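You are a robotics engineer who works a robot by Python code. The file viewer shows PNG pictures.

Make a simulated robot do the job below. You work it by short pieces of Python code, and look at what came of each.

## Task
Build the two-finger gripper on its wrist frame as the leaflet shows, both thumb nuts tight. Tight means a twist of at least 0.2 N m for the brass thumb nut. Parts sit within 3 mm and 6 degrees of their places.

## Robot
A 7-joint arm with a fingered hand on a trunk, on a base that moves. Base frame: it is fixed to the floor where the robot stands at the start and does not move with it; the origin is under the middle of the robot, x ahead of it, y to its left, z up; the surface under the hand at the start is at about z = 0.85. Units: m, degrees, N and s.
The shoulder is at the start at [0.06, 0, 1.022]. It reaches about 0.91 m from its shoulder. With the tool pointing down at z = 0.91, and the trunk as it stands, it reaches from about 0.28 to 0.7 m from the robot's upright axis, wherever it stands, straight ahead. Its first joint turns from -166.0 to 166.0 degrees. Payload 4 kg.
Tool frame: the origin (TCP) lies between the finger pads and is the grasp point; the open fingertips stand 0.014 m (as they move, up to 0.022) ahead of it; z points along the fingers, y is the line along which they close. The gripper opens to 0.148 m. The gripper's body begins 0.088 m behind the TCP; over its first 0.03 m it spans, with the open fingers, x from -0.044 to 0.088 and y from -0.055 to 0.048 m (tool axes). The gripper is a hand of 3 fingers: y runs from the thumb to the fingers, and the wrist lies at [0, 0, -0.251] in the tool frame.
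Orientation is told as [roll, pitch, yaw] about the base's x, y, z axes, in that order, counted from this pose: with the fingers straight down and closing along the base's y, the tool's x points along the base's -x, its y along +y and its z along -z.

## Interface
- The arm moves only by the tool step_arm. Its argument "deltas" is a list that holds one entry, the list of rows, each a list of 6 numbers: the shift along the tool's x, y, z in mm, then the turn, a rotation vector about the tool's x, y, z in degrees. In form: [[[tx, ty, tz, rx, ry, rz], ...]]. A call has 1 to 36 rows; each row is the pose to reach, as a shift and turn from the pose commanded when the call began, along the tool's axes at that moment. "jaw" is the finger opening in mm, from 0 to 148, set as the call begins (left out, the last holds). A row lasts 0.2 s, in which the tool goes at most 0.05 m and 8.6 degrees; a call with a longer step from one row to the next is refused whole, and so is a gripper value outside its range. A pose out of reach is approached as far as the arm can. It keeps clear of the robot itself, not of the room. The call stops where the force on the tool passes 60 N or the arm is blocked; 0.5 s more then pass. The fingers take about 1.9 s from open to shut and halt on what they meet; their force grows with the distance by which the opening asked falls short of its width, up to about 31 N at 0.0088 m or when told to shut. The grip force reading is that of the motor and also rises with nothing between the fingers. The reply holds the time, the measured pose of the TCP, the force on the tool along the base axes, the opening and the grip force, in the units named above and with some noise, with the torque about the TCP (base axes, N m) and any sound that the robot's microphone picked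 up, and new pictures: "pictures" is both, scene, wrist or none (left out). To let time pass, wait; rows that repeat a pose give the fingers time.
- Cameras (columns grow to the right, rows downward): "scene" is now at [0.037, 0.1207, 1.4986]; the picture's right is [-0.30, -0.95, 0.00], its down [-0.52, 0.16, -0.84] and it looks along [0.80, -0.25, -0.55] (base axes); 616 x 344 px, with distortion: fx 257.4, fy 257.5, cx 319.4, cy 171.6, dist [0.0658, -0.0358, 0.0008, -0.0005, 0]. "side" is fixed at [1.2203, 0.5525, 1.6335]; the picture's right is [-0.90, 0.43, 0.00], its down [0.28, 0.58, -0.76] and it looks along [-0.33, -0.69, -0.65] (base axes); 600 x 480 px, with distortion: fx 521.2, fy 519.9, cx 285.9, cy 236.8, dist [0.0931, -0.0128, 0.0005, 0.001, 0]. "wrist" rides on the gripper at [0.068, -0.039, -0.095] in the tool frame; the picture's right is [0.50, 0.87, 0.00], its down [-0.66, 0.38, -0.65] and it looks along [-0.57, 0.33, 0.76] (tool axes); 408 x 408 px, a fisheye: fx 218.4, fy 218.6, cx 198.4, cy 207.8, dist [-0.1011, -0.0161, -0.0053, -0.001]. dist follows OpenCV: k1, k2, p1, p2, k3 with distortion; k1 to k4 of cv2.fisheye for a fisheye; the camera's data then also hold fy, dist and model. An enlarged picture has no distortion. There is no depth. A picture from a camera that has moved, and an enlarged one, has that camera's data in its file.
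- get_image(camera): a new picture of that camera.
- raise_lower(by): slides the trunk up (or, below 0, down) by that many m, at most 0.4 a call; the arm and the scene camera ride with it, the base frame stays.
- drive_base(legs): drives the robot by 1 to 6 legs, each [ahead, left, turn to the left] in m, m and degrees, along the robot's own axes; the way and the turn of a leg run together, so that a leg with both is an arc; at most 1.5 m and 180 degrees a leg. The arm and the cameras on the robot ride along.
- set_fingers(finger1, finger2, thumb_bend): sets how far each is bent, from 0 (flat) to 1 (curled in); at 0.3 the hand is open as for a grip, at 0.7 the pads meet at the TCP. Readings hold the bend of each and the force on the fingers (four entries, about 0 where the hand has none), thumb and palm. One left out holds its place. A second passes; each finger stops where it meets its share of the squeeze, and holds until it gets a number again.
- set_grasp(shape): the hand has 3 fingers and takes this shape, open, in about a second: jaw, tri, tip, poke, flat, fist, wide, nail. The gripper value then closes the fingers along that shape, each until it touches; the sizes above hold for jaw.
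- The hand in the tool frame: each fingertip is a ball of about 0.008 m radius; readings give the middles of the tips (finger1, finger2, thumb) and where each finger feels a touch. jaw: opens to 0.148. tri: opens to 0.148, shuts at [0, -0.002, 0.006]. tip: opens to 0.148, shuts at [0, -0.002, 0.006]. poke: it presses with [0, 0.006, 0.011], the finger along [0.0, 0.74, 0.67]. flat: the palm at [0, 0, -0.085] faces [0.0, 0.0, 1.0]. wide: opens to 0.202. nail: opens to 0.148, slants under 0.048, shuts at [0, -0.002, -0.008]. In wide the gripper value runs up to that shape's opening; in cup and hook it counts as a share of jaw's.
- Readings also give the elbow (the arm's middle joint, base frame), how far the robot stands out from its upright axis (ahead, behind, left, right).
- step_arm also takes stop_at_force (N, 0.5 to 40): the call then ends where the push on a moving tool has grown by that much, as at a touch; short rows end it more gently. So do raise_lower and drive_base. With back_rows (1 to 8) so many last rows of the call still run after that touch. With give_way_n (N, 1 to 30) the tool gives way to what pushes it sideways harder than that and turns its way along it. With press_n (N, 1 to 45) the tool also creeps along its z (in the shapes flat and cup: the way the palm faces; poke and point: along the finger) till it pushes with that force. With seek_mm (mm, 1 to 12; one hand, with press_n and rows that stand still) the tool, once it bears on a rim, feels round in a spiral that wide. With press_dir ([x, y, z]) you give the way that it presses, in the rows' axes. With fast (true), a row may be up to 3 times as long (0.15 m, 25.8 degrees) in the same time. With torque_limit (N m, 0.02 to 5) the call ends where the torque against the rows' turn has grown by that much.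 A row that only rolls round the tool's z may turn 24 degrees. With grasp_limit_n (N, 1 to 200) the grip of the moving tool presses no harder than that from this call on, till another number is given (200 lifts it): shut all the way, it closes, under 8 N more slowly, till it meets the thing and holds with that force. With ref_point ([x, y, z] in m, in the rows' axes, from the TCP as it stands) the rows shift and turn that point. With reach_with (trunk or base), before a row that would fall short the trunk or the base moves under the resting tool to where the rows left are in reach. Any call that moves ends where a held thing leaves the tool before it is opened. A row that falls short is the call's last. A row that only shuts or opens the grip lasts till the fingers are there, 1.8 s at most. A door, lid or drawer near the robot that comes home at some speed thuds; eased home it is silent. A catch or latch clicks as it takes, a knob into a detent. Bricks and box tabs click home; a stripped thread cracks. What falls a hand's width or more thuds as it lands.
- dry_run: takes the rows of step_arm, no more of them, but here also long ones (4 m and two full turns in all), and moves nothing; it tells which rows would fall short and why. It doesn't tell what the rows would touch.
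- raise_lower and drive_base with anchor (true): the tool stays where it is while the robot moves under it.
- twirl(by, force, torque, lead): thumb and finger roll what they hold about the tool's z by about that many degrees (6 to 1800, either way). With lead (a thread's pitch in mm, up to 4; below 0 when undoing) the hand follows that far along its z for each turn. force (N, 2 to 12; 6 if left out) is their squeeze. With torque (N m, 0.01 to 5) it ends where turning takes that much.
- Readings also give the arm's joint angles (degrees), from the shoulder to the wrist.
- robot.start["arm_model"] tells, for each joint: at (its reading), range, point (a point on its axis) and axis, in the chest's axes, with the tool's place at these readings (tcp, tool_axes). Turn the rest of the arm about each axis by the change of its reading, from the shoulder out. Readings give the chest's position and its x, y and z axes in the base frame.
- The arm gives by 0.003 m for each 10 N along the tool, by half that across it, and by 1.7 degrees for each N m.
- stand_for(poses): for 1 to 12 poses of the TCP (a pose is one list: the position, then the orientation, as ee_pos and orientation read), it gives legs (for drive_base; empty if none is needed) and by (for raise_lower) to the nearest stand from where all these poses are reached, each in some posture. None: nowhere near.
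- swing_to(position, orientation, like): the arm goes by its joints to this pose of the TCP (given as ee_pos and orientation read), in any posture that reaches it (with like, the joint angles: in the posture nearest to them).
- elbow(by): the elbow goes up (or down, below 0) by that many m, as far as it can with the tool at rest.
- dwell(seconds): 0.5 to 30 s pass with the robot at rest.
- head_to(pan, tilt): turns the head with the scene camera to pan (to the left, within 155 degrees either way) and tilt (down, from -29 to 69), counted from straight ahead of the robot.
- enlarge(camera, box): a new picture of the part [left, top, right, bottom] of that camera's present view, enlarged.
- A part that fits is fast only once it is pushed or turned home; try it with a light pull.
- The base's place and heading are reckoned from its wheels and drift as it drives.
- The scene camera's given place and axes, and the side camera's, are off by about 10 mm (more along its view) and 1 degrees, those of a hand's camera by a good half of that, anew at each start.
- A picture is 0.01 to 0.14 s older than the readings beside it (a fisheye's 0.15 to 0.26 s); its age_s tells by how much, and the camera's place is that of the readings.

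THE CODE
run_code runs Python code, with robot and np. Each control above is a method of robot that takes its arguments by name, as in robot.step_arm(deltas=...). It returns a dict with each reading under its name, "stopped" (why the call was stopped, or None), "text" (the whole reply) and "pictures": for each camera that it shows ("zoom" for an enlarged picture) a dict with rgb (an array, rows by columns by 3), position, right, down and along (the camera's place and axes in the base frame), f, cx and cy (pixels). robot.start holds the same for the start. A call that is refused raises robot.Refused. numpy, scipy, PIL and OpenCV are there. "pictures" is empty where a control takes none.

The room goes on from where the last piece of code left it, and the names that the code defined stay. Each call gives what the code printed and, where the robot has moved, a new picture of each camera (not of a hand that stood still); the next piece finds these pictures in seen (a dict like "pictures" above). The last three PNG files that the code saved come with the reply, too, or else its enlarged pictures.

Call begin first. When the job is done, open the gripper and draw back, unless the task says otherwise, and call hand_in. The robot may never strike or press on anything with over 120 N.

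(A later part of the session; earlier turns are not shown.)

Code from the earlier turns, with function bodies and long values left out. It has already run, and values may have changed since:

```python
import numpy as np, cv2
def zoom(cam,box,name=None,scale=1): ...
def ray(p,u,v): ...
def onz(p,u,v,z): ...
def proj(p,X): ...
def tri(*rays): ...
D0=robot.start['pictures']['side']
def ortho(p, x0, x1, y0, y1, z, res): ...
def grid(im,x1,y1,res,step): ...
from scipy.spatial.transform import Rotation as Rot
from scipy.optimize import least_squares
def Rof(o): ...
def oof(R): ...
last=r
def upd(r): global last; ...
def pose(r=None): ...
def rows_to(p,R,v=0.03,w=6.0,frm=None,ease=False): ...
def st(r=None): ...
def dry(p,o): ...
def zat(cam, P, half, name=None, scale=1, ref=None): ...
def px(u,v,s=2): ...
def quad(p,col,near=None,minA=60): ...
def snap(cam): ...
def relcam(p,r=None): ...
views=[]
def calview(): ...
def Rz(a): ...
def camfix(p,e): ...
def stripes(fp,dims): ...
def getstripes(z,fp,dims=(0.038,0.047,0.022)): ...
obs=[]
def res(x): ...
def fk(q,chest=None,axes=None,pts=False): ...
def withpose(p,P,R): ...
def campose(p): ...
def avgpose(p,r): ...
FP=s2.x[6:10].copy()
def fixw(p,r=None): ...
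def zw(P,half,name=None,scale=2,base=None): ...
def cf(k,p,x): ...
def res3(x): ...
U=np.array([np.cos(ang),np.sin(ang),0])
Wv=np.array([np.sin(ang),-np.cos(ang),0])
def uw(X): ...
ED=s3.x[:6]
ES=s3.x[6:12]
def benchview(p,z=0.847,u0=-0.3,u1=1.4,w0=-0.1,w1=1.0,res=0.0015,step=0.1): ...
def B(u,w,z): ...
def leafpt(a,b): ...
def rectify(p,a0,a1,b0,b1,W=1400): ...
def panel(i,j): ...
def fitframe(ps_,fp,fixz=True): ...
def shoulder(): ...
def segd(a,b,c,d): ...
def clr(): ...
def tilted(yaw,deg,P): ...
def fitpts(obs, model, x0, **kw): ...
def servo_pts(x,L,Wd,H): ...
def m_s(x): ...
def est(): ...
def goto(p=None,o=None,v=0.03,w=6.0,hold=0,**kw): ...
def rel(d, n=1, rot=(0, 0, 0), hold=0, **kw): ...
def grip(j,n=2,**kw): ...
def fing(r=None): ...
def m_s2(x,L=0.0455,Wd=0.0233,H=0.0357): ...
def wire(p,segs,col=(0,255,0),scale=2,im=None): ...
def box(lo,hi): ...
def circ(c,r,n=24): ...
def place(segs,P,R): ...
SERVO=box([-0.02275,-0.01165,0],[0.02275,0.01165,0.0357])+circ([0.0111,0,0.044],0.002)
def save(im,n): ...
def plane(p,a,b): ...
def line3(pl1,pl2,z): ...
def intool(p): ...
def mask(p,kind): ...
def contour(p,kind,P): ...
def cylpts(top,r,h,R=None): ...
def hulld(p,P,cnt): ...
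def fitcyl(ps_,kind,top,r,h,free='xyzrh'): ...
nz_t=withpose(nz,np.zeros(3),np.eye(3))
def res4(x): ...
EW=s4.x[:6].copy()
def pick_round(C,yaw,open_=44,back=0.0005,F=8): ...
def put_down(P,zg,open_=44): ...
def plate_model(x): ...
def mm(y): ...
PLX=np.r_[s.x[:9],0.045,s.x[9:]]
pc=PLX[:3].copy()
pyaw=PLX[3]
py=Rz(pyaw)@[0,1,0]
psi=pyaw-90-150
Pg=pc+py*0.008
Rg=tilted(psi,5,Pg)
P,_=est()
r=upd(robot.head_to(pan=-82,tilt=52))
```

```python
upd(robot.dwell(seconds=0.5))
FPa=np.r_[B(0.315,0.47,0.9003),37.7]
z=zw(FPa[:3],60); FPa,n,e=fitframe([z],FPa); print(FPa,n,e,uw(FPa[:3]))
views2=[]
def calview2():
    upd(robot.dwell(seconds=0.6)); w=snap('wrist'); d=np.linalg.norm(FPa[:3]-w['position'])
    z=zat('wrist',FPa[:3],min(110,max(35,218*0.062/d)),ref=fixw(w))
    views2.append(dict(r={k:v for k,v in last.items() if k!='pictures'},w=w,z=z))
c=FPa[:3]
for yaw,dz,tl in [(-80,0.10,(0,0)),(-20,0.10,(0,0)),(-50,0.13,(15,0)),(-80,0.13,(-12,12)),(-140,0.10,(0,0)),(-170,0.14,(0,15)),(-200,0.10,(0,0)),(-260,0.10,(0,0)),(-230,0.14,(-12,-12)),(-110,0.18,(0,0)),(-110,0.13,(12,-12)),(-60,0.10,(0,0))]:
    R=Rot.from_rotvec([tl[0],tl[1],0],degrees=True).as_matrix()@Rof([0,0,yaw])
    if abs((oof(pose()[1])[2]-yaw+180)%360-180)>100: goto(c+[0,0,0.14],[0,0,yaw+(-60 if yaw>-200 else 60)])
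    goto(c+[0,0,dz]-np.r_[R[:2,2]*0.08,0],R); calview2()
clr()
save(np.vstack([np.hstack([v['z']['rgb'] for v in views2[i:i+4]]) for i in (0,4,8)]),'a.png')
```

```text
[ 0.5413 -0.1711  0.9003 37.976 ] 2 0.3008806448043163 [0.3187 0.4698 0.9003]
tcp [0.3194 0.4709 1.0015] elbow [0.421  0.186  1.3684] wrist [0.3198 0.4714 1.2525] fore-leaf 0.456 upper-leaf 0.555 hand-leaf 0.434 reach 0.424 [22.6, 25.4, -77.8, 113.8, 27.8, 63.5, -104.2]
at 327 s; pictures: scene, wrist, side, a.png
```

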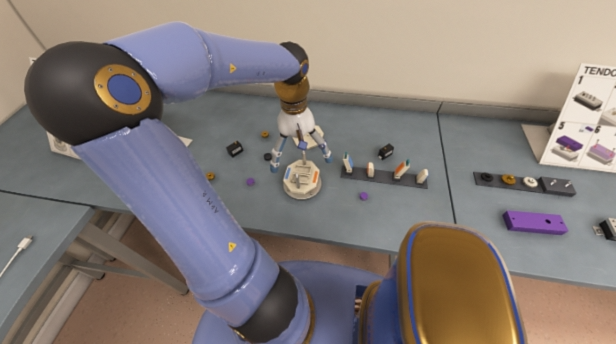

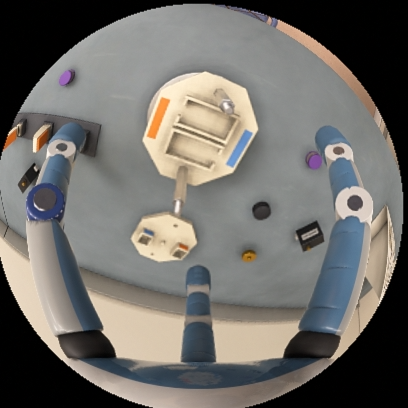

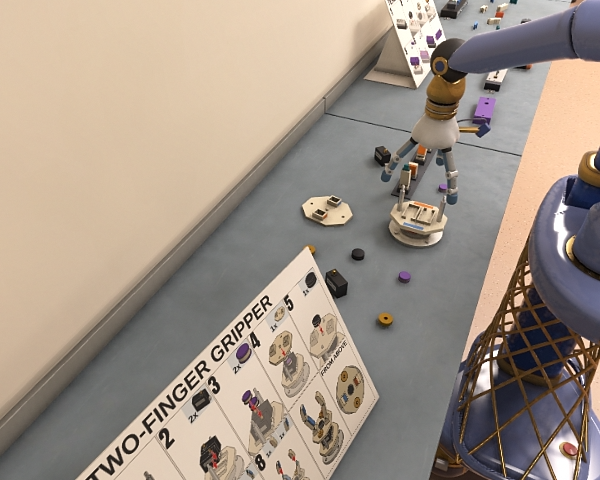

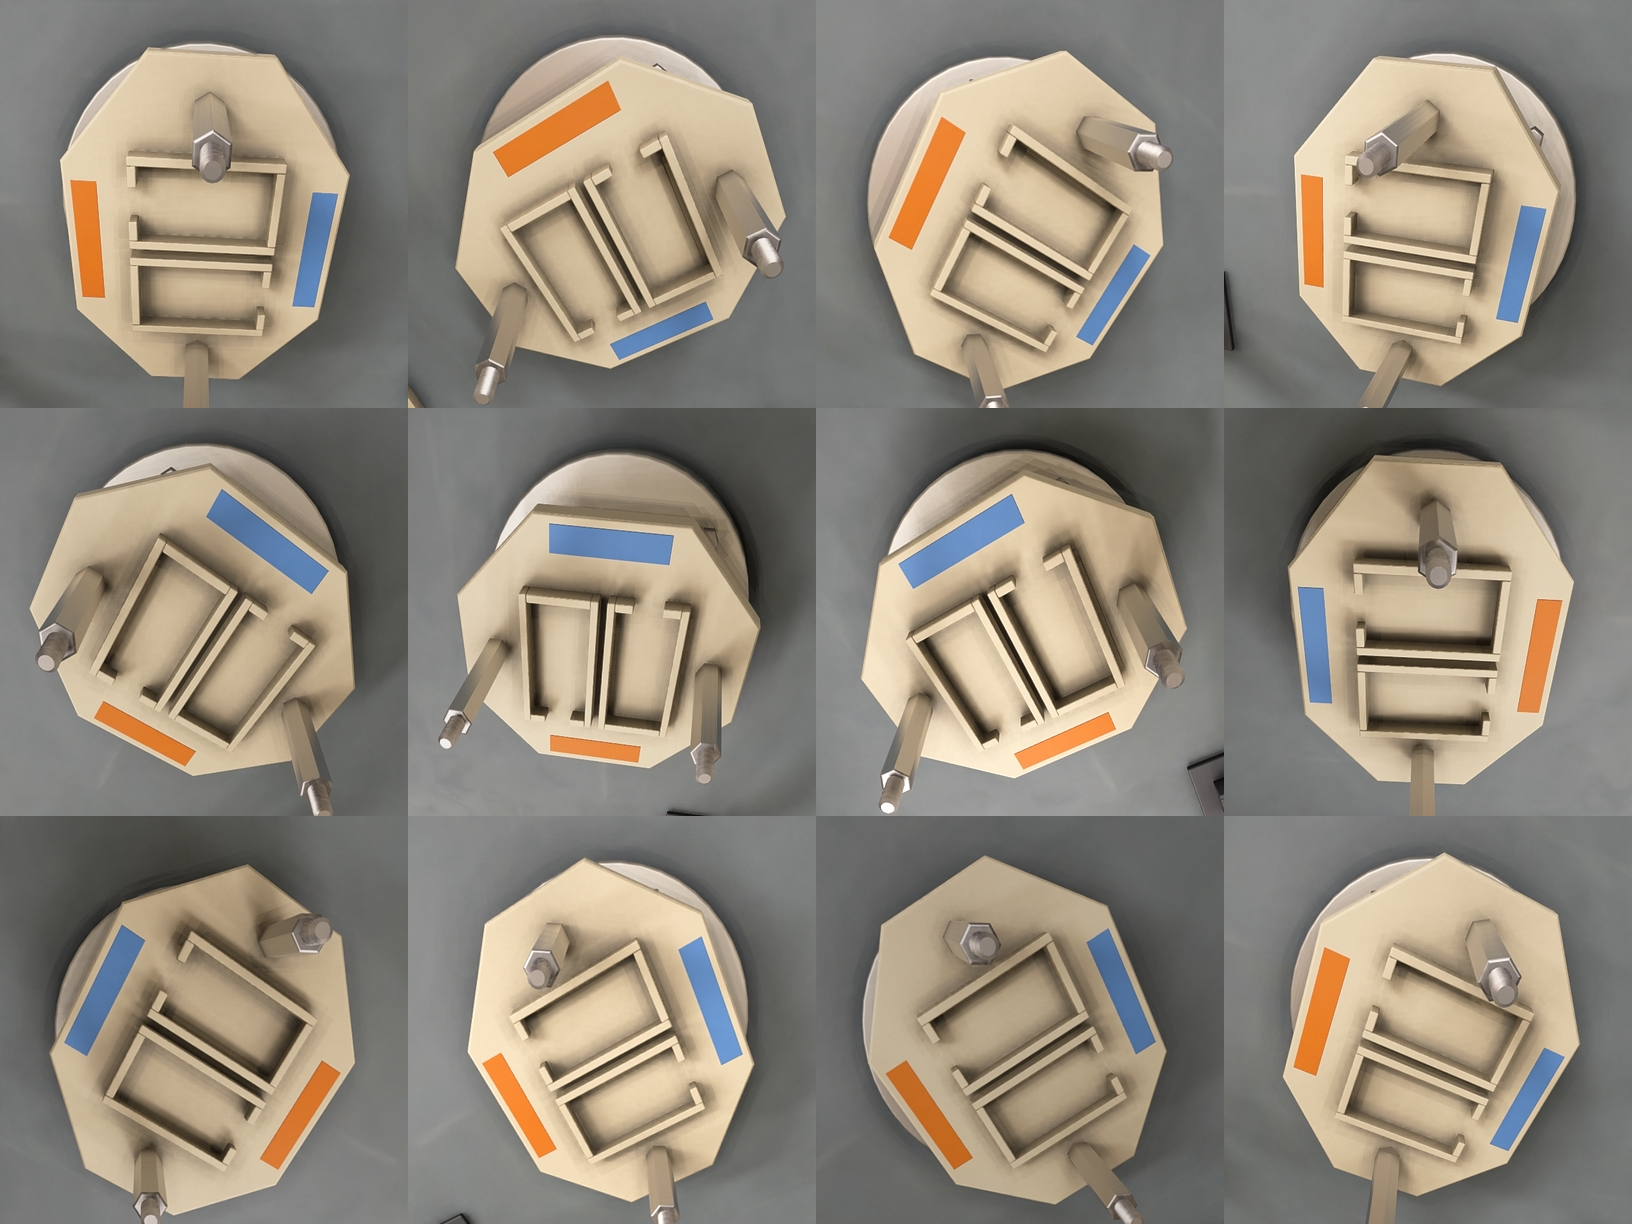

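```python
obs2=[(i,c_,q) for i,v in enumerate(views2) for c_,q,e in getstripes(fixw(v['z'],v['r']),FPa) if e<4]
print(len(obs2))
ALL=[(0,v,[(c_,q) for i,c_,q in obs if i==k]) for k,v in enumerate(views)]+[(1,v,[(c_,q) for i,c_,q in obs2 if i==k]) for k,v in enumerate(views2)]
PR=[avgpose(v['w'],v['r']) for _,v,_ in ALL]
def res5(x,usenut=True):
    out=[]; e=x[:6]; dims=x[13:16]
    Ss=[stripes([x[6],x[7],x[12],x[8]],dims),stripes([x[9],x[10],x[12],x[11]],dims)]
    for k,((g,v,ob),(P,R)) in enumerate(zip(ALL,PR)):
        n=x[19+6*k:25+6*k]
        q=camfix(withpose(v['z'],P+n[:3]*0.00045,Rot.from_rotvec(n[3:]*0.07,degrees=True).as_matrix()@R),e)
        for c_,uv in ob: out.append((proj(q,Ss[g][c_])-uv).ravel()/0.2)
        out.append(n)
    q=camfix(nz_t,e)
    out.append((proj(q,[0.0003,0.0003,x[16]])[0]-[204,229.5])/(5.0 if usenut else 500))
    out.append([(x[16]-0.0018)/0.001,x[17],x[18],(x[12]-0.9005)/(0.0007 if usenut else 0.1)])
    return np.concatenate(out)
x0=np.r_[EW,FP[0],FP[1],FP[3],FPa[0],FPa[1],FPa[3],0.9003,0.038,0.047,0.022,0.002,0,0,np.zeros(6*len(ALL))]
for un in (False,True):
    s5=least_squares(res5,x0,args=(un,),loss='soft_l1',x_scale='jac',max_nfev=15)
    print(s5.x[:17], np.sqrt(np.mean(s5.fun**2)), s5.x[19:].reshape(-1,6).std(0), camfix(nz_t,s5.x[:6])['position'],onz(camfix(nz_t,s5.x[:6]),204,229.5,0.0018))
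print(np.sqrt(np.diag(np.linalg.inv(s5.jac.T@s5.jac)))[:17])
```

```text
24
[-0.0006  0.001   0.0017 -0.0571  0.0049 -0.6978  0.55   -0.1647 38.3273
  0.5413 -0.1711 37.9229  0.9002  0.0379  0.047   0.022   0.0019] 1.1027925197285187 [0.7469 0.8811 0.8143 0.7825 0.6059 0.3892] [ 0.0659 -0.0384 -0.093 ] [0.001  0.0001 0.0018]
[-0.0006  0.001   0.0017 -0.0568  0.0048 -0.6973  0.55   -0.1647 38.3272
  0.5413 -0.1711 37.9239  0.9002  0.0379  0.047   0.022   0.0022] 1.0759301076628878 [0.7473 0.9183 0.8126 0.7519 0.633  0.4164] [ 0.0659 -0.0384 -0.093 ] [0.001  0.0001 0.0018]
[0.0003 0.0004 0.0006 0.043  0.084  0.1001 0.0002 0.0002 0.1211 0.0002
 0.0002 0.1225 0.0006 0.0001 0.0001 0.     0.0008]
at 327 s; pictures: none, as the robot has not moved
```

```python
for un in (False,True):
    s5=least_squares(res5,x0,args=(un,),method='lm')
    print(s5.x[:17], np.sqrt(np.mean(s5.fun**2)), s5.x[19:].reshape(-1,6).std(0), camfix(nz_t,s5.x[:6])['position'],onz(camfix(nz_t,s5.x[:6]),204,229.5,0.0018))
EW=s5.x[:6].copy(); FPa=np.array([s5.x[9],s5.x[10],s5.x[12],s5.x[11]])
goto(FPa[:3]+[0,0,0.2]+U*0.05+Wv*0.08,[0,0,-60])
zs=zat('scene',FPa[:3]+[0,0,0.02],52,'a.png',2); zd=zat('side',FP[:3]+[0,0,0.02],50,'b.png',2)
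```

```text
[-0.0013 -0.0005  0.0037 -0.0115  0.104  -0.484   0.5501 -0.1647 38.1961
  0.541  -0.1706 37.753   0.8974  0.038   0.047   0.022   0.0018] 0.8571555806351584 [0.5711 0.8636 0.9841 0.344  0.3952 0.4311] [ 0.0655 -0.0389 -0.0906] [ 0.0024 -0.0012  0.0018]
[-0.0013  0.0006  0.0025 -0.005   0.1033 -0.485   0.5501 -0.1647 38.1964
  0.541  -0.1706 37.7535  0.8991  0.0379  0.047   0.022   0.0028] 0.8706442437433666 [0.7362 0.8648 0.9926 0.3386 0.435  0.4273] [ 0.0655 -0.0389 -0.0922] [ 0.0013 -0.0005  0.0018]
at 328 s; pictures: scene, wrist, side, a.png, b.png
```

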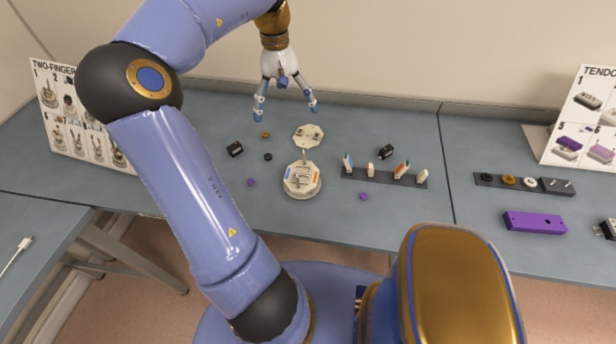

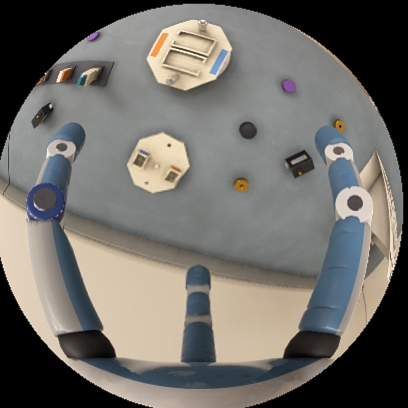

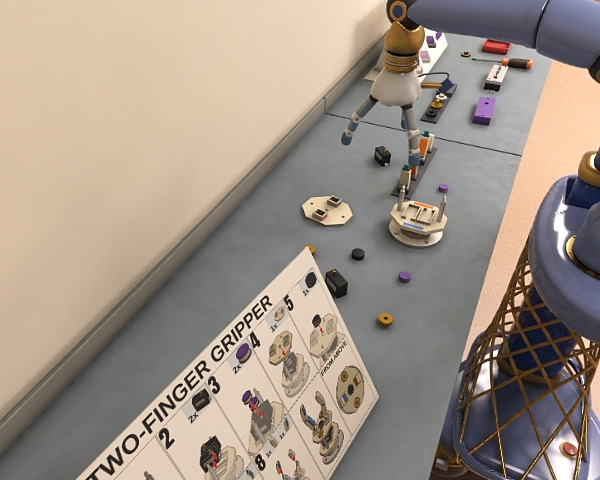

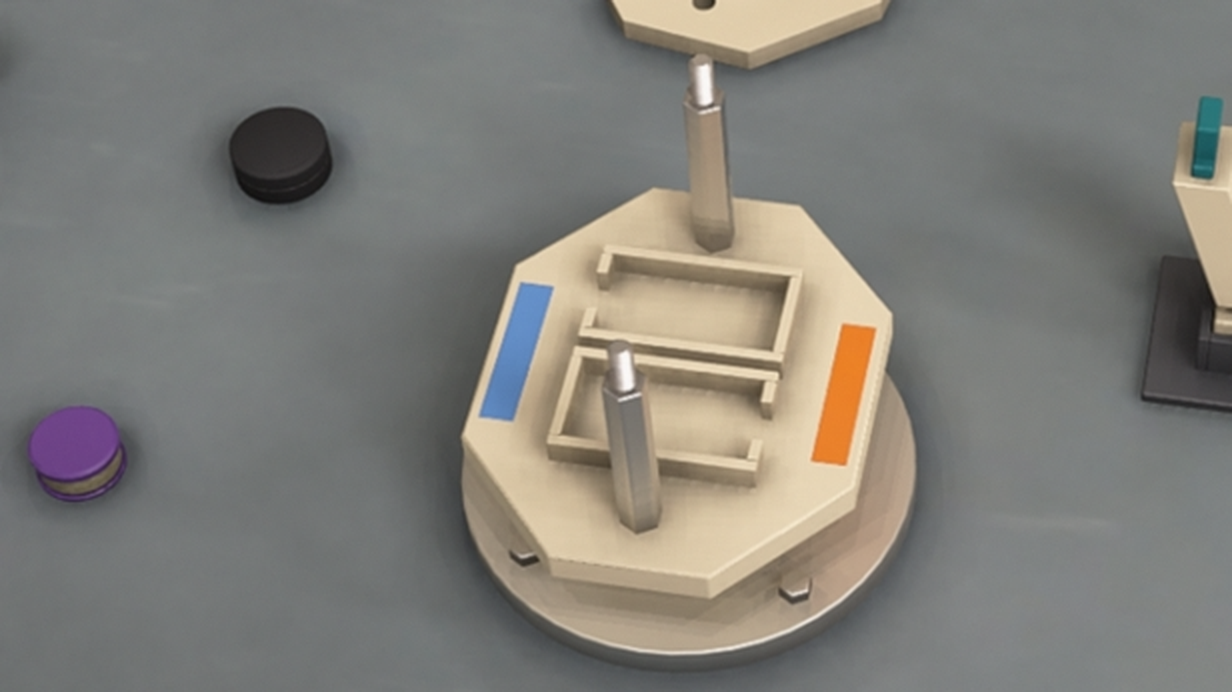

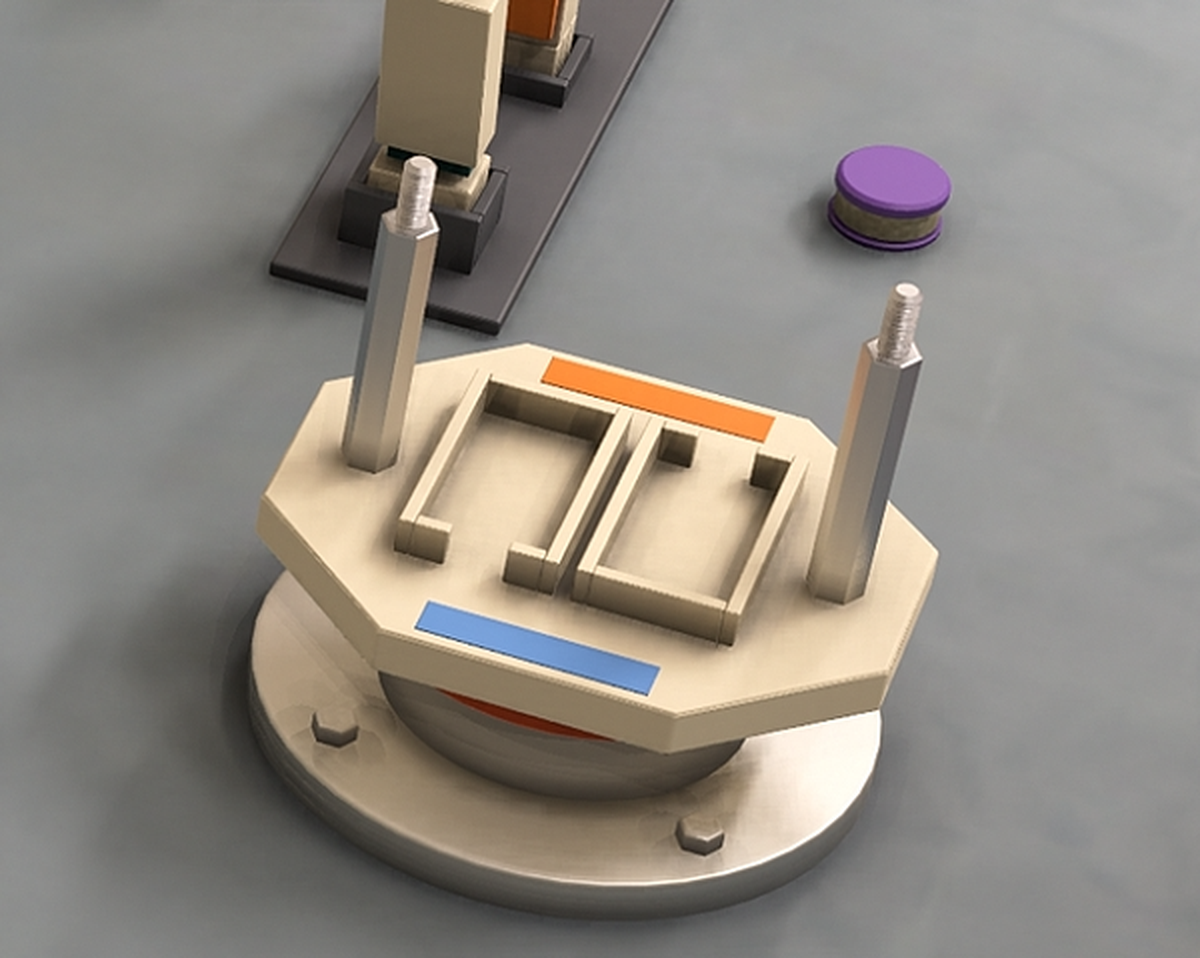

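```python
def refined(k):
    g,v,ob=ALL[k]; P,R=PR[k]; n=s5.x[19+6*k:25+6*k]
    return camfix(withpose(v['z'],P+n[:3]*0.00045,Rot.from_rotvec(n[3:]*0.07,degrees=True).as_matrix()@R),EW)
RV=[refined(12+k) for k in range(12)]
def Fr(x,y,z): return FPa[:3]+Rz(FPa[3])@np.array([x,y,z])
def toF(P): return Rz(-FPa[3])@(np.array(P)-FPa[:3])
# stud tips in the hand views
sa=tri(ray(RV[1],486-408,397),ray(RV[4],48,661-408),ray(RV[6],1173-816,679-408),ray(RV[7],1438-1224,575-408),ray(RV[8],318,932-816),ray(RV[5],706-408,776-408))
print([ (toF(tri(*r_)[0])*1000,np.array(tri(*r_)[1])*1000) for r_ in (
 [ray(RV[1],486-408,397),ray(RV[6],1173-816,679-408),ray(RV[7],1438-1224,575-408),ray(RV[8],318,932-816),ray(RV[5],706-408,776-408)],
 [ray(RV[0],210,170),ray(RV[1],770-408,266),ray(RV[2],1162-816,157),ray(RV[3],1371-1224,164),ray(RV[4],48,661-408),ray(RV[5],450-408,741-408),ray(RV[6],888-816,806-408),ray(RV[11],1504-1224,993-816)])])
A=Rz(FPa[3]-38.3)
def todom(p):
    q=dict(p); q['position']=A@(p['position']-np.array([0.55,-0.1647,0.8965]))+FPa[:3]
    for k in ('right','down','along'): q[k]=A@p[k]
    return q
def calfixed(p,extra):
    ob=getstripes(p,FPa); S=stripes(FPa,(0.038,0.047,0.022))
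    def rs(e):
        q=camfix(p,e); o=[(proj(q,S[c_])-uv).ravel()/0.3 for c_,uv,_ in ob]+[(proj(q,P)[0]-uv)/0.7 for P,uv in extra]
        return np.concatenate(o+[e/np.array([.004,.004,.004,.2,.2,.2])])
    s=least_squares(rs,np.zeros(6),method='lm'); print(len(ob),s.x,s.fun.round(1)); return camfix(p,s.x)
```

```text
[(array([  0.2512, -44.6814,  67.457 ]), array([0.6612, 0.4526, 0.2729, 0.5747, 0.7969])), (array([-0.1132, 44.7604, 66.6435]), array([0.57  , 0.0318, 0.4101, 0.9963, 0.0632, 0.9488, 0.6559, 0.0789]))]
at 328 s; pictures: none, as the robot has not moved
```

```python
DC=calfixed(todom(camfix(zd,ED)),[(Fr(0,-0.045,0.0678),px(421,163)),(Fr(0,0.045,0.0678),px(907,290))])
SC=calfixed(camfix(zs,ES),[(Fr(0,-0.045,0.0678),px(700,60)),(Fr(0,0.045,0.0678),px(619,347))])
def usepose(p,ref):
    q=dict(p)
    for k in ('position','right','down','along'): q[k]=ref[k]
    return q
SBASE=usepose(snap('scene'),SC); DBASE=usepose(D0,DC)
def zS(P,half=52): return usepose(zat('scene',P,half,ref=SBASE),SC)
def zD(P,half=50): return usepose(zat('side',P,half,ref=DBASE),DC)
def Fortho(p,z,h=0.04,res=0.0001):
    xs=np.arange(h,-h,-res); ys=np.arange(-h,h,res); YY,XX=np.meshgrid(ys,xs,indexing='ij')
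    P=np.stack([XX.ravel(),YY.ravel(),np.full(XX.size,z)],1)@Rz(FPa[3]).T+FPa[:3]
    uv=proj(p,P).astype(np.float32).reshape(*XX.shape,2)
    im=cv2.remap(np.ascontiguousarray(p['rgb']),uv[...,0],uv[...,1],cv2.INTER_CUBIC)
    for k in np.arange(-h,h,0.01):
        i=int(round((k+h)/res)); cv2.line(im,(i,0),(i,15),(255,0,0)); cv2.line(im,(0,i),(15,i),(255,0,0)); cv2.putText(im,'%d'%round(-k*1000),(i+2,25),0,0.4,(255,0,0)); cv2.putText(im,'%d'%round(k*1000),(18,i+4),0,0.4,(255,0,0))
    return im
print(toF(tri(ray(DC,*px(393,517)),ray(SC,*px(604,245)))[0])*1000,toF(tri(ray(DC,*px(738,617)),ray(SC,*px(546,443)))[0])*1000)
save(np.hstack([Fortho(RV[7],0.007),Fortho(RV[9],0.007)]),'a.png')
```

```text
2 [-0.0012 -0.0002 -0.0001 -0.0273  0.0594 -0.0784] [ 0.4 -1.  -0.5  0.8 -0.3  1.3  1.  -1.5 -0.9  1.2  0.3 -1.1  0.9 -1.1
 -0.5  0.8 -0.9  0.4  0.   1.  -0.3 -0.  -0.  -0.1  0.3 -0.4]
2 [-0.0001 -0.0006 -0.0017  0.0934 -0.0169  0.1426] [-0.4 -0.5  0.4  0.2  0.4  0.5 -0.5  0.1  0.2 -0.1 -0.3 -0.2 -0.1  0.1
  0.3 -0.3  0.   0.3 -0.  -0.1 -0.  -0.1 -0.4  0.5 -0.1  0.7]
[ 26.2089 -32.7282   7.118 ] [26.2365 32.1681  7.0461]
at 328 s; pictures: a.png
```

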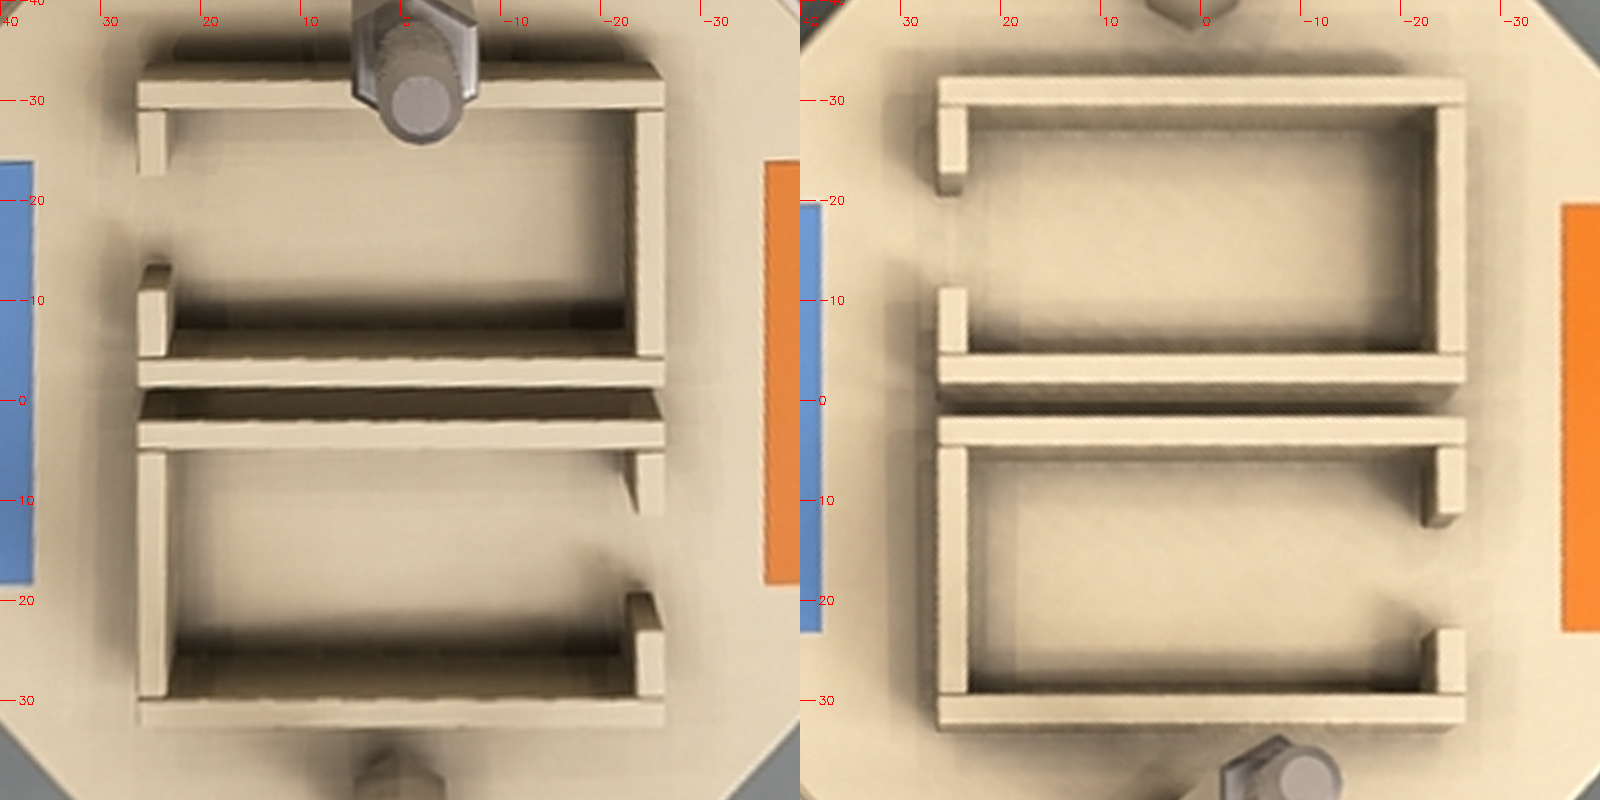

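```python
def sf(**kw):
    return upd(robot.set_fingers(**kw))
for b in (0.5,0.54,0.56,0.58):
    sf(finger1=b,thumb_bend=b,finger2=0.3); fing()
sf(finger1=0.5,thumb_bend=0.5,finger2=0.3)
S2p=B(0.567,0.555,0.85)
goto(B(0.50,0.55,1.03),[0,0,-40]); clr()
goto(B(0.57,0.555,0.95),[0,0,-29]); clr(); upd(robot.dwell(seconds=0.5)); fing()
za=zw(S2p+[0,0,0.02],45,'a.png')
```

```text
w 0.1015 gf 0.1 ff [0.0, 0.1, 0.0, 0.0, 0.1, 0.0] tips [[56.0, 31.3, 10.3], [-70.3, 41.1, 6.1], [-0.8, -69.9, 8.9]] bend [0.39, 0.3, 0.33] ['mean force: [0.17, -0.04, 0.02]']
w 0.067 gf 0.0 ff [0.0, 0.0, 0.0, 0.0, 0.0, 0.1] tips [[40.3, 22.5, 10.4], [-70.3, 41.1, 6.1], [-0.1, -48.8, 10.0]] bend [0.49, 0.3, 0.42] ['mean force: [0.0, -0.09, 0.13]']
w 0.0447 gf 0.0 ff [0.1, 0.1, 0.0, 0.0, 0.0, 0.0] tips [[30.5, 17.5, 5.7], [-70.3, 41.1, 6.1], [0.2, -34.5, 6.7]] bend [0.55, 0.3, 0.56] ['mean force: [0.0, 0.07, 0.03]']
w 0.0405 gf 0.1 ff [0.1, 0.0, 0.0, 0.1, 0.0, 0.2] tips [[28.5, 15.7, 5.4], [-70.3, 41.1, 6.1], [0.7, -31.9, 6.4]] bend [0.57, 0.3, 0.57] ['mean force: [0.0, 0.07, -0.01]']
tcp [0.5012 0.5497 1.031 ] elbow [0.4807 0.2281 1.3134] wrist [0.5014 0.551  1.282 ] fore-leaf 0.297 upper-leaf 0.468 hand-leaf 0.244 reach 0.547 [27.7, 39.5, -61.3, 82.0, 34.8, 79.0, -101.5]
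tcp [0.5695 0.5547 0.9492] elbow [0.5195 0.2427 1.278 ] wrist [0.5688 0.5531 1.2002] fore-leaf 0.197 upper-leaf 0.421 hand-leaf 0.176 reach 0.552 [27.4, 47.9, -53.8, 80.3, 39.4, 71.0, -107.2]
w 0.0623 gf 0.0 ff [0.1, 0.0, 0.1, 0.0, 0.0, 0.0] tips [[37.5, 22.3, 6.1], [-70.3, 41.1, 6.1], [-0.4, -45.7, 5.7]] bend [0.5, 0.3, 0.5] ['mean force: [-0.16, 0.08, -0.05]']
at 337 s; pictures: scene, wrist, side, a.png
```

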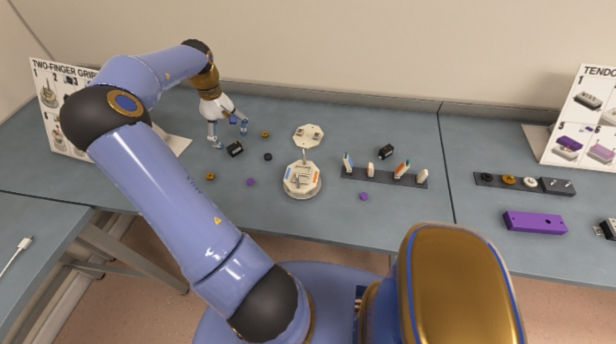

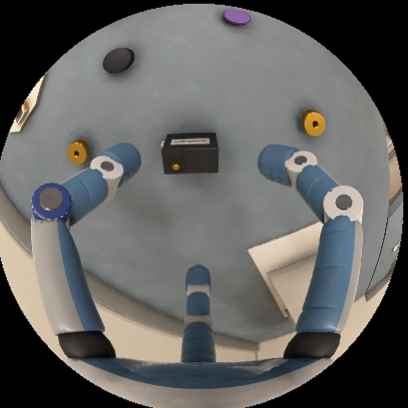

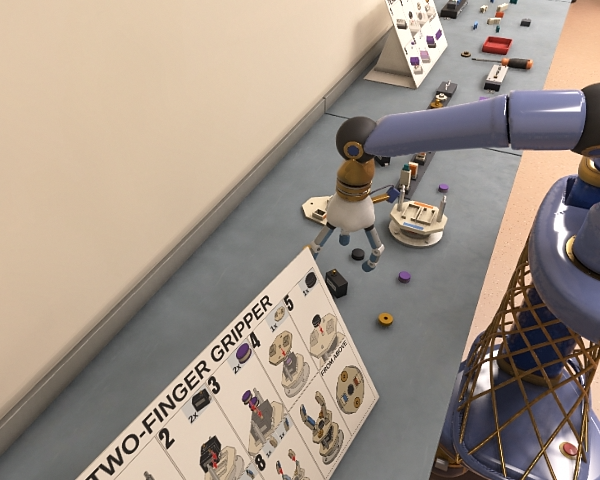

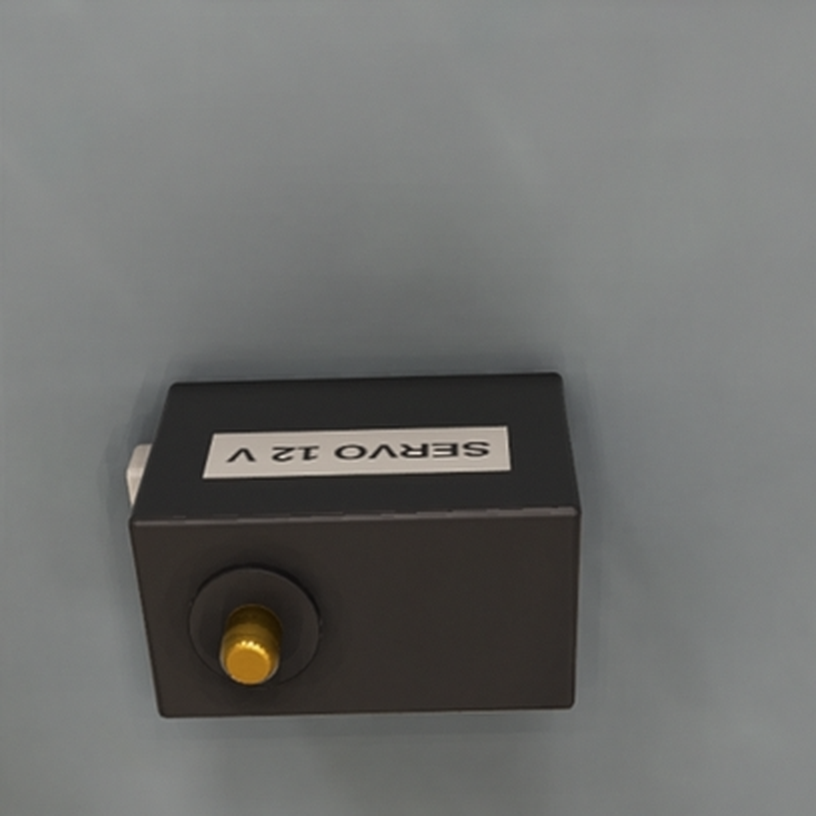

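```python
from scipy.ndimage import map_coordinates
def m_s3(x):
    M=servo_pts(x,*x[4:7]); M['sh']=np.array([x[7],0,x[8]])
    for a in (1,-1):
        for c_ in (0,1): M[('l',a,c_)]=np.array([a*x[9],-x[5]/2,x[10+c_]])
    return {k:Rz(x[3])@v+x[:3] for k,v in M.items()}
ob=[(za,(1,-1,1),px(128,522)),(za,(-1,-1,1),px(582,509)),(za,(-1,1,1),px(574,709)),(za,(1,1,1),px(158,718)),(za,(-1,-1,0),px(561,372)),(za,(1,-1,0),px(170,382)),(za,'sh',px(249,664)),
(za,('l',1,0),px(211,433)),(za,('l',-1,0),px(508,426)),(za,('l',-1,1),px(511,471)),(za,('l',1,1),px(203,478))]
sS=zS(S2p+[0,0,0.02]); sD=zD(S2p+[0,0,0.02])
def mm(y): return m_s3(np.r_[y[:2],0.8503,y[2:]])
s=fitpts(ob,mm,np.r_[S2p[:2],-89,0.0455,0.0233,0.0357,0.011,0.044,0.016,0.015,0.026]); print(s.x,s.fun.round(1))
SV=np.r_[s.x[:2],0.8503,s.x[2]]
save(wire(sS,place(SERVO,SV[:3],SV[3])),'a.png'); save(wire(sD,place(SERVO,SV[:3],SV[3])),'b.png')
```

```text
[  0.8001  -0.0893 -86.7987   0.0458   0.0233   0.0358   0.0109   0.0445
   0.0162   0.0149   0.0263] [-0.6 -0.5 -0.5  0.4 -0.  -0.   0.   0.   0.1 -0.1  0.   0.1  0.   0.
  1.2  0.3  0.1 -0.1  0.3 -0.3 -0.3  0.2]
at 337 s; pictures: a.png, b.png
```

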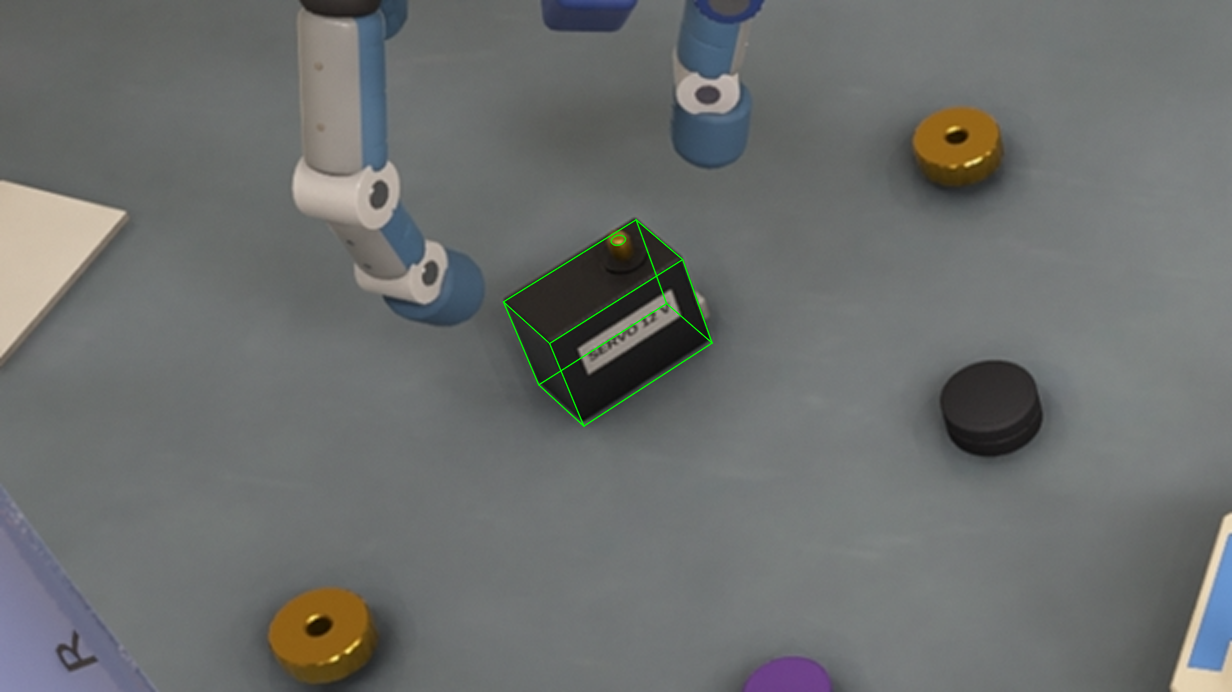

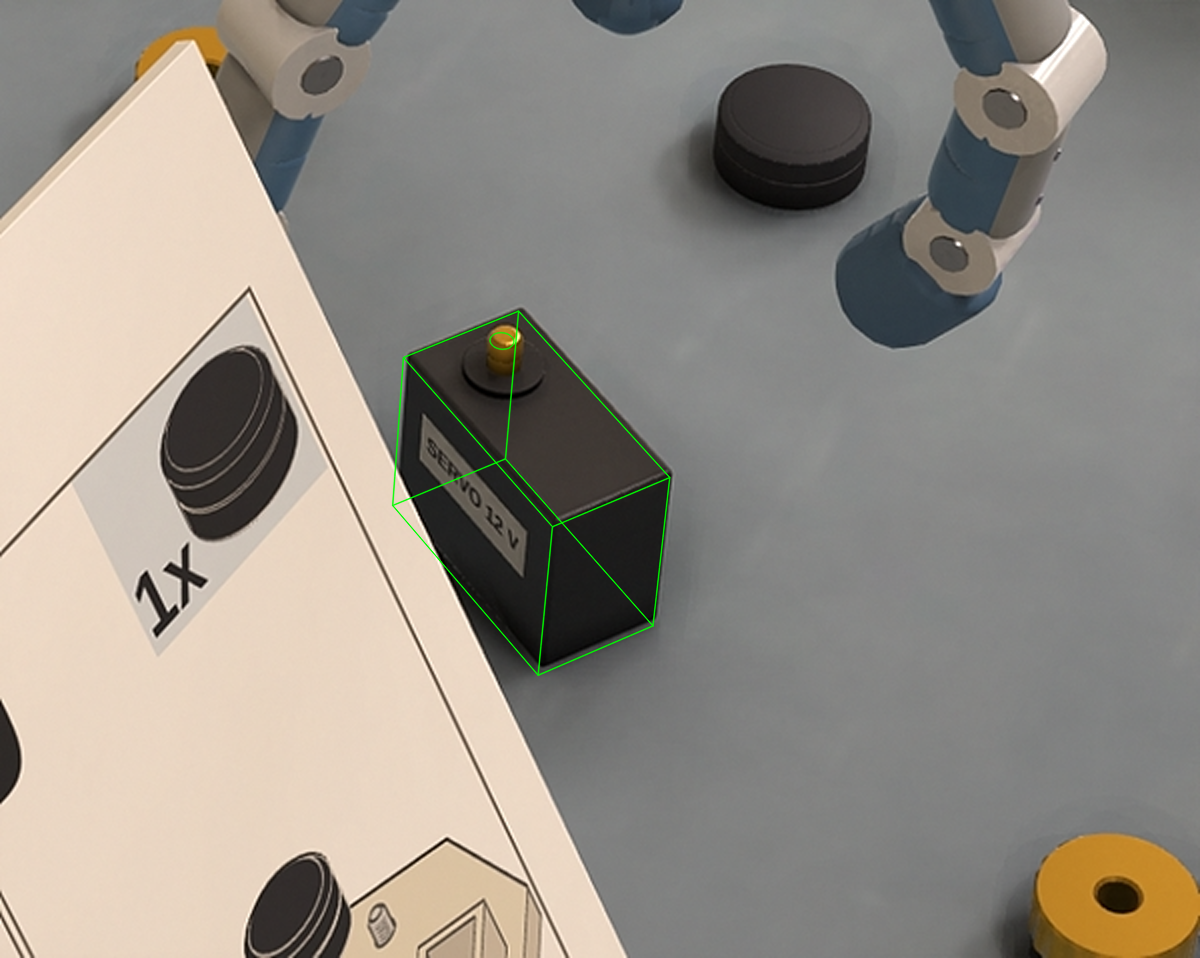

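```python
def boxedges(lo,hi,pol):
    E=[]; lo=np.array(lo,float); hi=np.array(hi,float); I=np.eye(3)
    for ax in range(3):
        i,j=[k for k in range(3) if k!=ax]
        for si in (-1,1):
            for sj in (-1,1):
                a=np.zeros(3); a[i]=hi[i] if si>0 else lo[i]; a[j]=hi[j] if sj>0 else lo[j]; b=a.copy(); a[ax]=lo[ax]; b[ax]=hi[ax]
                E.append(dict(a=a,b=b,n=[si*I[i],sj*I[j]],c=(lo+hi)/2,pol=pol,sil=True))
    return E
def faceedges(P,n,pol):
    P=np.array(P,float); return [dict(a=P[k],b=P[(k+1)%len(P)],n=[np.array(n,float)],c=P.mean(0),pol=pol,sil=False) for k in range(len(P))]
def fingermask(p):
    hsv=cv2.cvtColor(p['rgb'],cv2.COLOR_RGB2HSV)
    m=((hsv[...,0]>=95)&(hsv[...,0]<=125)&(hsv[...,1]>65)&(hsv[...,2]>50)).astype(np.uint8)
    return cv2.dilate(cv2.morphologyEx(m,cv2.MORPH_OPEN,np.ones((3,3),np.uint8)),np.ones((7,7),np.uint8))>0
def edgefit(pics,E,P,R,free=(0,1,2,3,4,5),rng=(0.004,0.002,0.001),wts=None,chan=None,thr=6,usemask=True,prior=(0.01,10)):
    P=np.array(P,float); R=Rz(R) if np.ndim(R)==0 else R; free=list(free); P0,R0_=P.copy(),R.copy()
    G=[cv2.GaussianBlur((chan(p['rgb'].astype(np.float32)) if chan else p['rgb'].astype(np.float32).mean(2)),(0,0),0.7) for p in pics]
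    FM=[fingermask(p) if usemask else np.zeros(p['rgb'].shape[:2],bool) for p in pics]; wts=wts or [1]*len(pics); x=np.zeros(6)
    def T(x): return P0+x[:3]*0.001, Rot.from_rotvec(x[3:],degrees=True).as_matrix()@R0_
    for rg in rng:
        data=[]
        for p,g,fm,wt in zip(pics,G,FM,wts):
            cam=R.T@(p['position']-P); dist=np.linalg.norm(cam); k=max(2.5,rg*p['f']/dist); L=[];N=[];D=[]; H,W=g.shape
            for e in E:
                vis=[(cam-e['a'])@n/np.linalg.norm(cam-e['a'])>0.03 for n in e['n']]
                if not any(vis) or (e['sil'] and all(vis) and not e.get('both')): continue
                n_=max(1,int(np.linalg.norm(e['b']-e['a'])/0.0015)); t=((np.arange(n_)+0.5)/n_*0.84+0.08)[:,None] if n_>1 else np.array([[0.5]])
                X=e['a']+(e['b']-e['a'])*t; uv=proj(p,X@R.T+P); ab=proj(p,np.array([e['a'],e['b'],e['c']])@R.T+P)
                d=ab[1]-ab[0]; d/=np.linalg.norm(d)+1e-9; nn=np.array([d[1],-d[0]])
                if nn@(ab[0]-ab[2])<0: nn=-nn
                sr=np.arange(-k,k+0.01,0.25)
                for Xi,u in zip(X,uv):
                    if not(3<u[0]<W-4 and 3<u[1]<H-4): continue
                    xy=u+sr[:,None]*nn; v=map_coordinates(g,[xy[:,1],xy[:,0]],order=1,mode='nearest'); gr=(v[4:]-v[:-4]); gr=gr*e['pol'] if e['pol'] else np.abs(gr)
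                    j=np.argmax(gr*(1-0.3*np.abs(sr[2:-2])/k))
                    if gr[j]<thr or j in (0,len(gr)-1): continue
                    lo_,hi_=max(0,j-4),min(len(gr),j+5); w_=np.clip(gr[lo_:hi_]-gr[j]*0.5,0,None); q=u+nn*((sr[2:-2][lo_:hi_]*w_).sum()/w_.sum())
                    if fm[int(np.clip(q[1],0,H-1)),int(np.clip(q[0],0,W-1))]: continue
                    L.append(Xi);N.append(nn);D.append(nn@q)
            if L: data.append((p,np.array(L),np.array(N),np.array(D),dist/p['f']*1000/0.15*wt))
        def rs(y):
            xx=x.copy(); xx[free]=y; Pn,Rn=T(xx)
            return np.concatenate([((proj(p,L@Rn.T+Pn)*N).sum(1)-D)*sc for p,L,N,D,sc in data]+[xx/np.array([prior[0]*1000]*3+[prior[1]]*3)])
        s=least_squares(rs,x[free]+1e-3,loss='cauchy',f_scale=max(1,rg*1000)); x[free]=s.x; P,R=T(x)
    return P,R,dict(n=[len(d[1]) for d in data],med=round(float(np.median(np.abs(s.fun))*0.15),3),inl=round(float(np.mean(np.abs(s.fun)<2)),2))
SERVO_E=boxedges([-0.0227,-0.0115,0.0001],[0.0227,0.0115,0.0357],+1)
for sy in (1,-1): SERVO_E+=faceedges([[0.0162,sy*0.01165,0.0149],[-0.0162,sy*0.01165,0.0149],[-0.0162,sy*0.01165,0.0263],[0.0162,sy*0.01165,0.0263]],[0,sy,0],-1)
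def rpy(R): return Rot.from_matrix(R).as_euler('xyz',degrees=True)
for pics in ([za],[za,sS,sD]):
    P,R,info=edgefit(pics,SERVO_E,SV[:3],SV[3]); print(P,rpy(R),info)
yd=Rz(SV[3])@[0,1,0]; psi=SV[3]+60
Pg=SV[:3]+yd*0.0155+[0,0,0.0335]
goto(Pg+[0,0,0.035],[0,0,psi],v=0.015); upd(robot.dwell(seconds=0.5)); clr()
zb=zw(SV[:3]+[0,0,0.02],70); P,R,info=edgefit([zb],SERVO_E,SV[:3],SV[3],free=(0,1,5)); print(P,rpy(R),info)
save(wire(zb,place(SERVO,P,R)),'a.png')
```

```text
[ 0.7996 -0.0893  0.8512] [ -0.2563  -0.0585 -86.7224] {'n': [192], 'med': 0.036, 'inl': 1.0}
[ 0.7995 -0.0893  0.8516] [ -0.2155  -0.1303 -86.6791] {'n': [192, 192, 171], 'med': 0.104, 'inl': 0.8}
tcp [0.5853 0.5751 0.9188] elbow [0.5236 0.2639 1.2484] wrist [0.5853 0.5761 1.1698] fore-leaf 0.170 upper-leaf 0.392 hand-leaf 0.161 reach 0.573 [31.6, 53.5, -50.3, 73.5, 40.8, 71.4, -107.6]
[ 0.8002 -0.0897  0.8503] [  0.       0.     -86.8907] {'n': [192], 'med': 0.054, 'inl': 0.85}
at 339 s; pictures: scene, wrist, side, a.png
```

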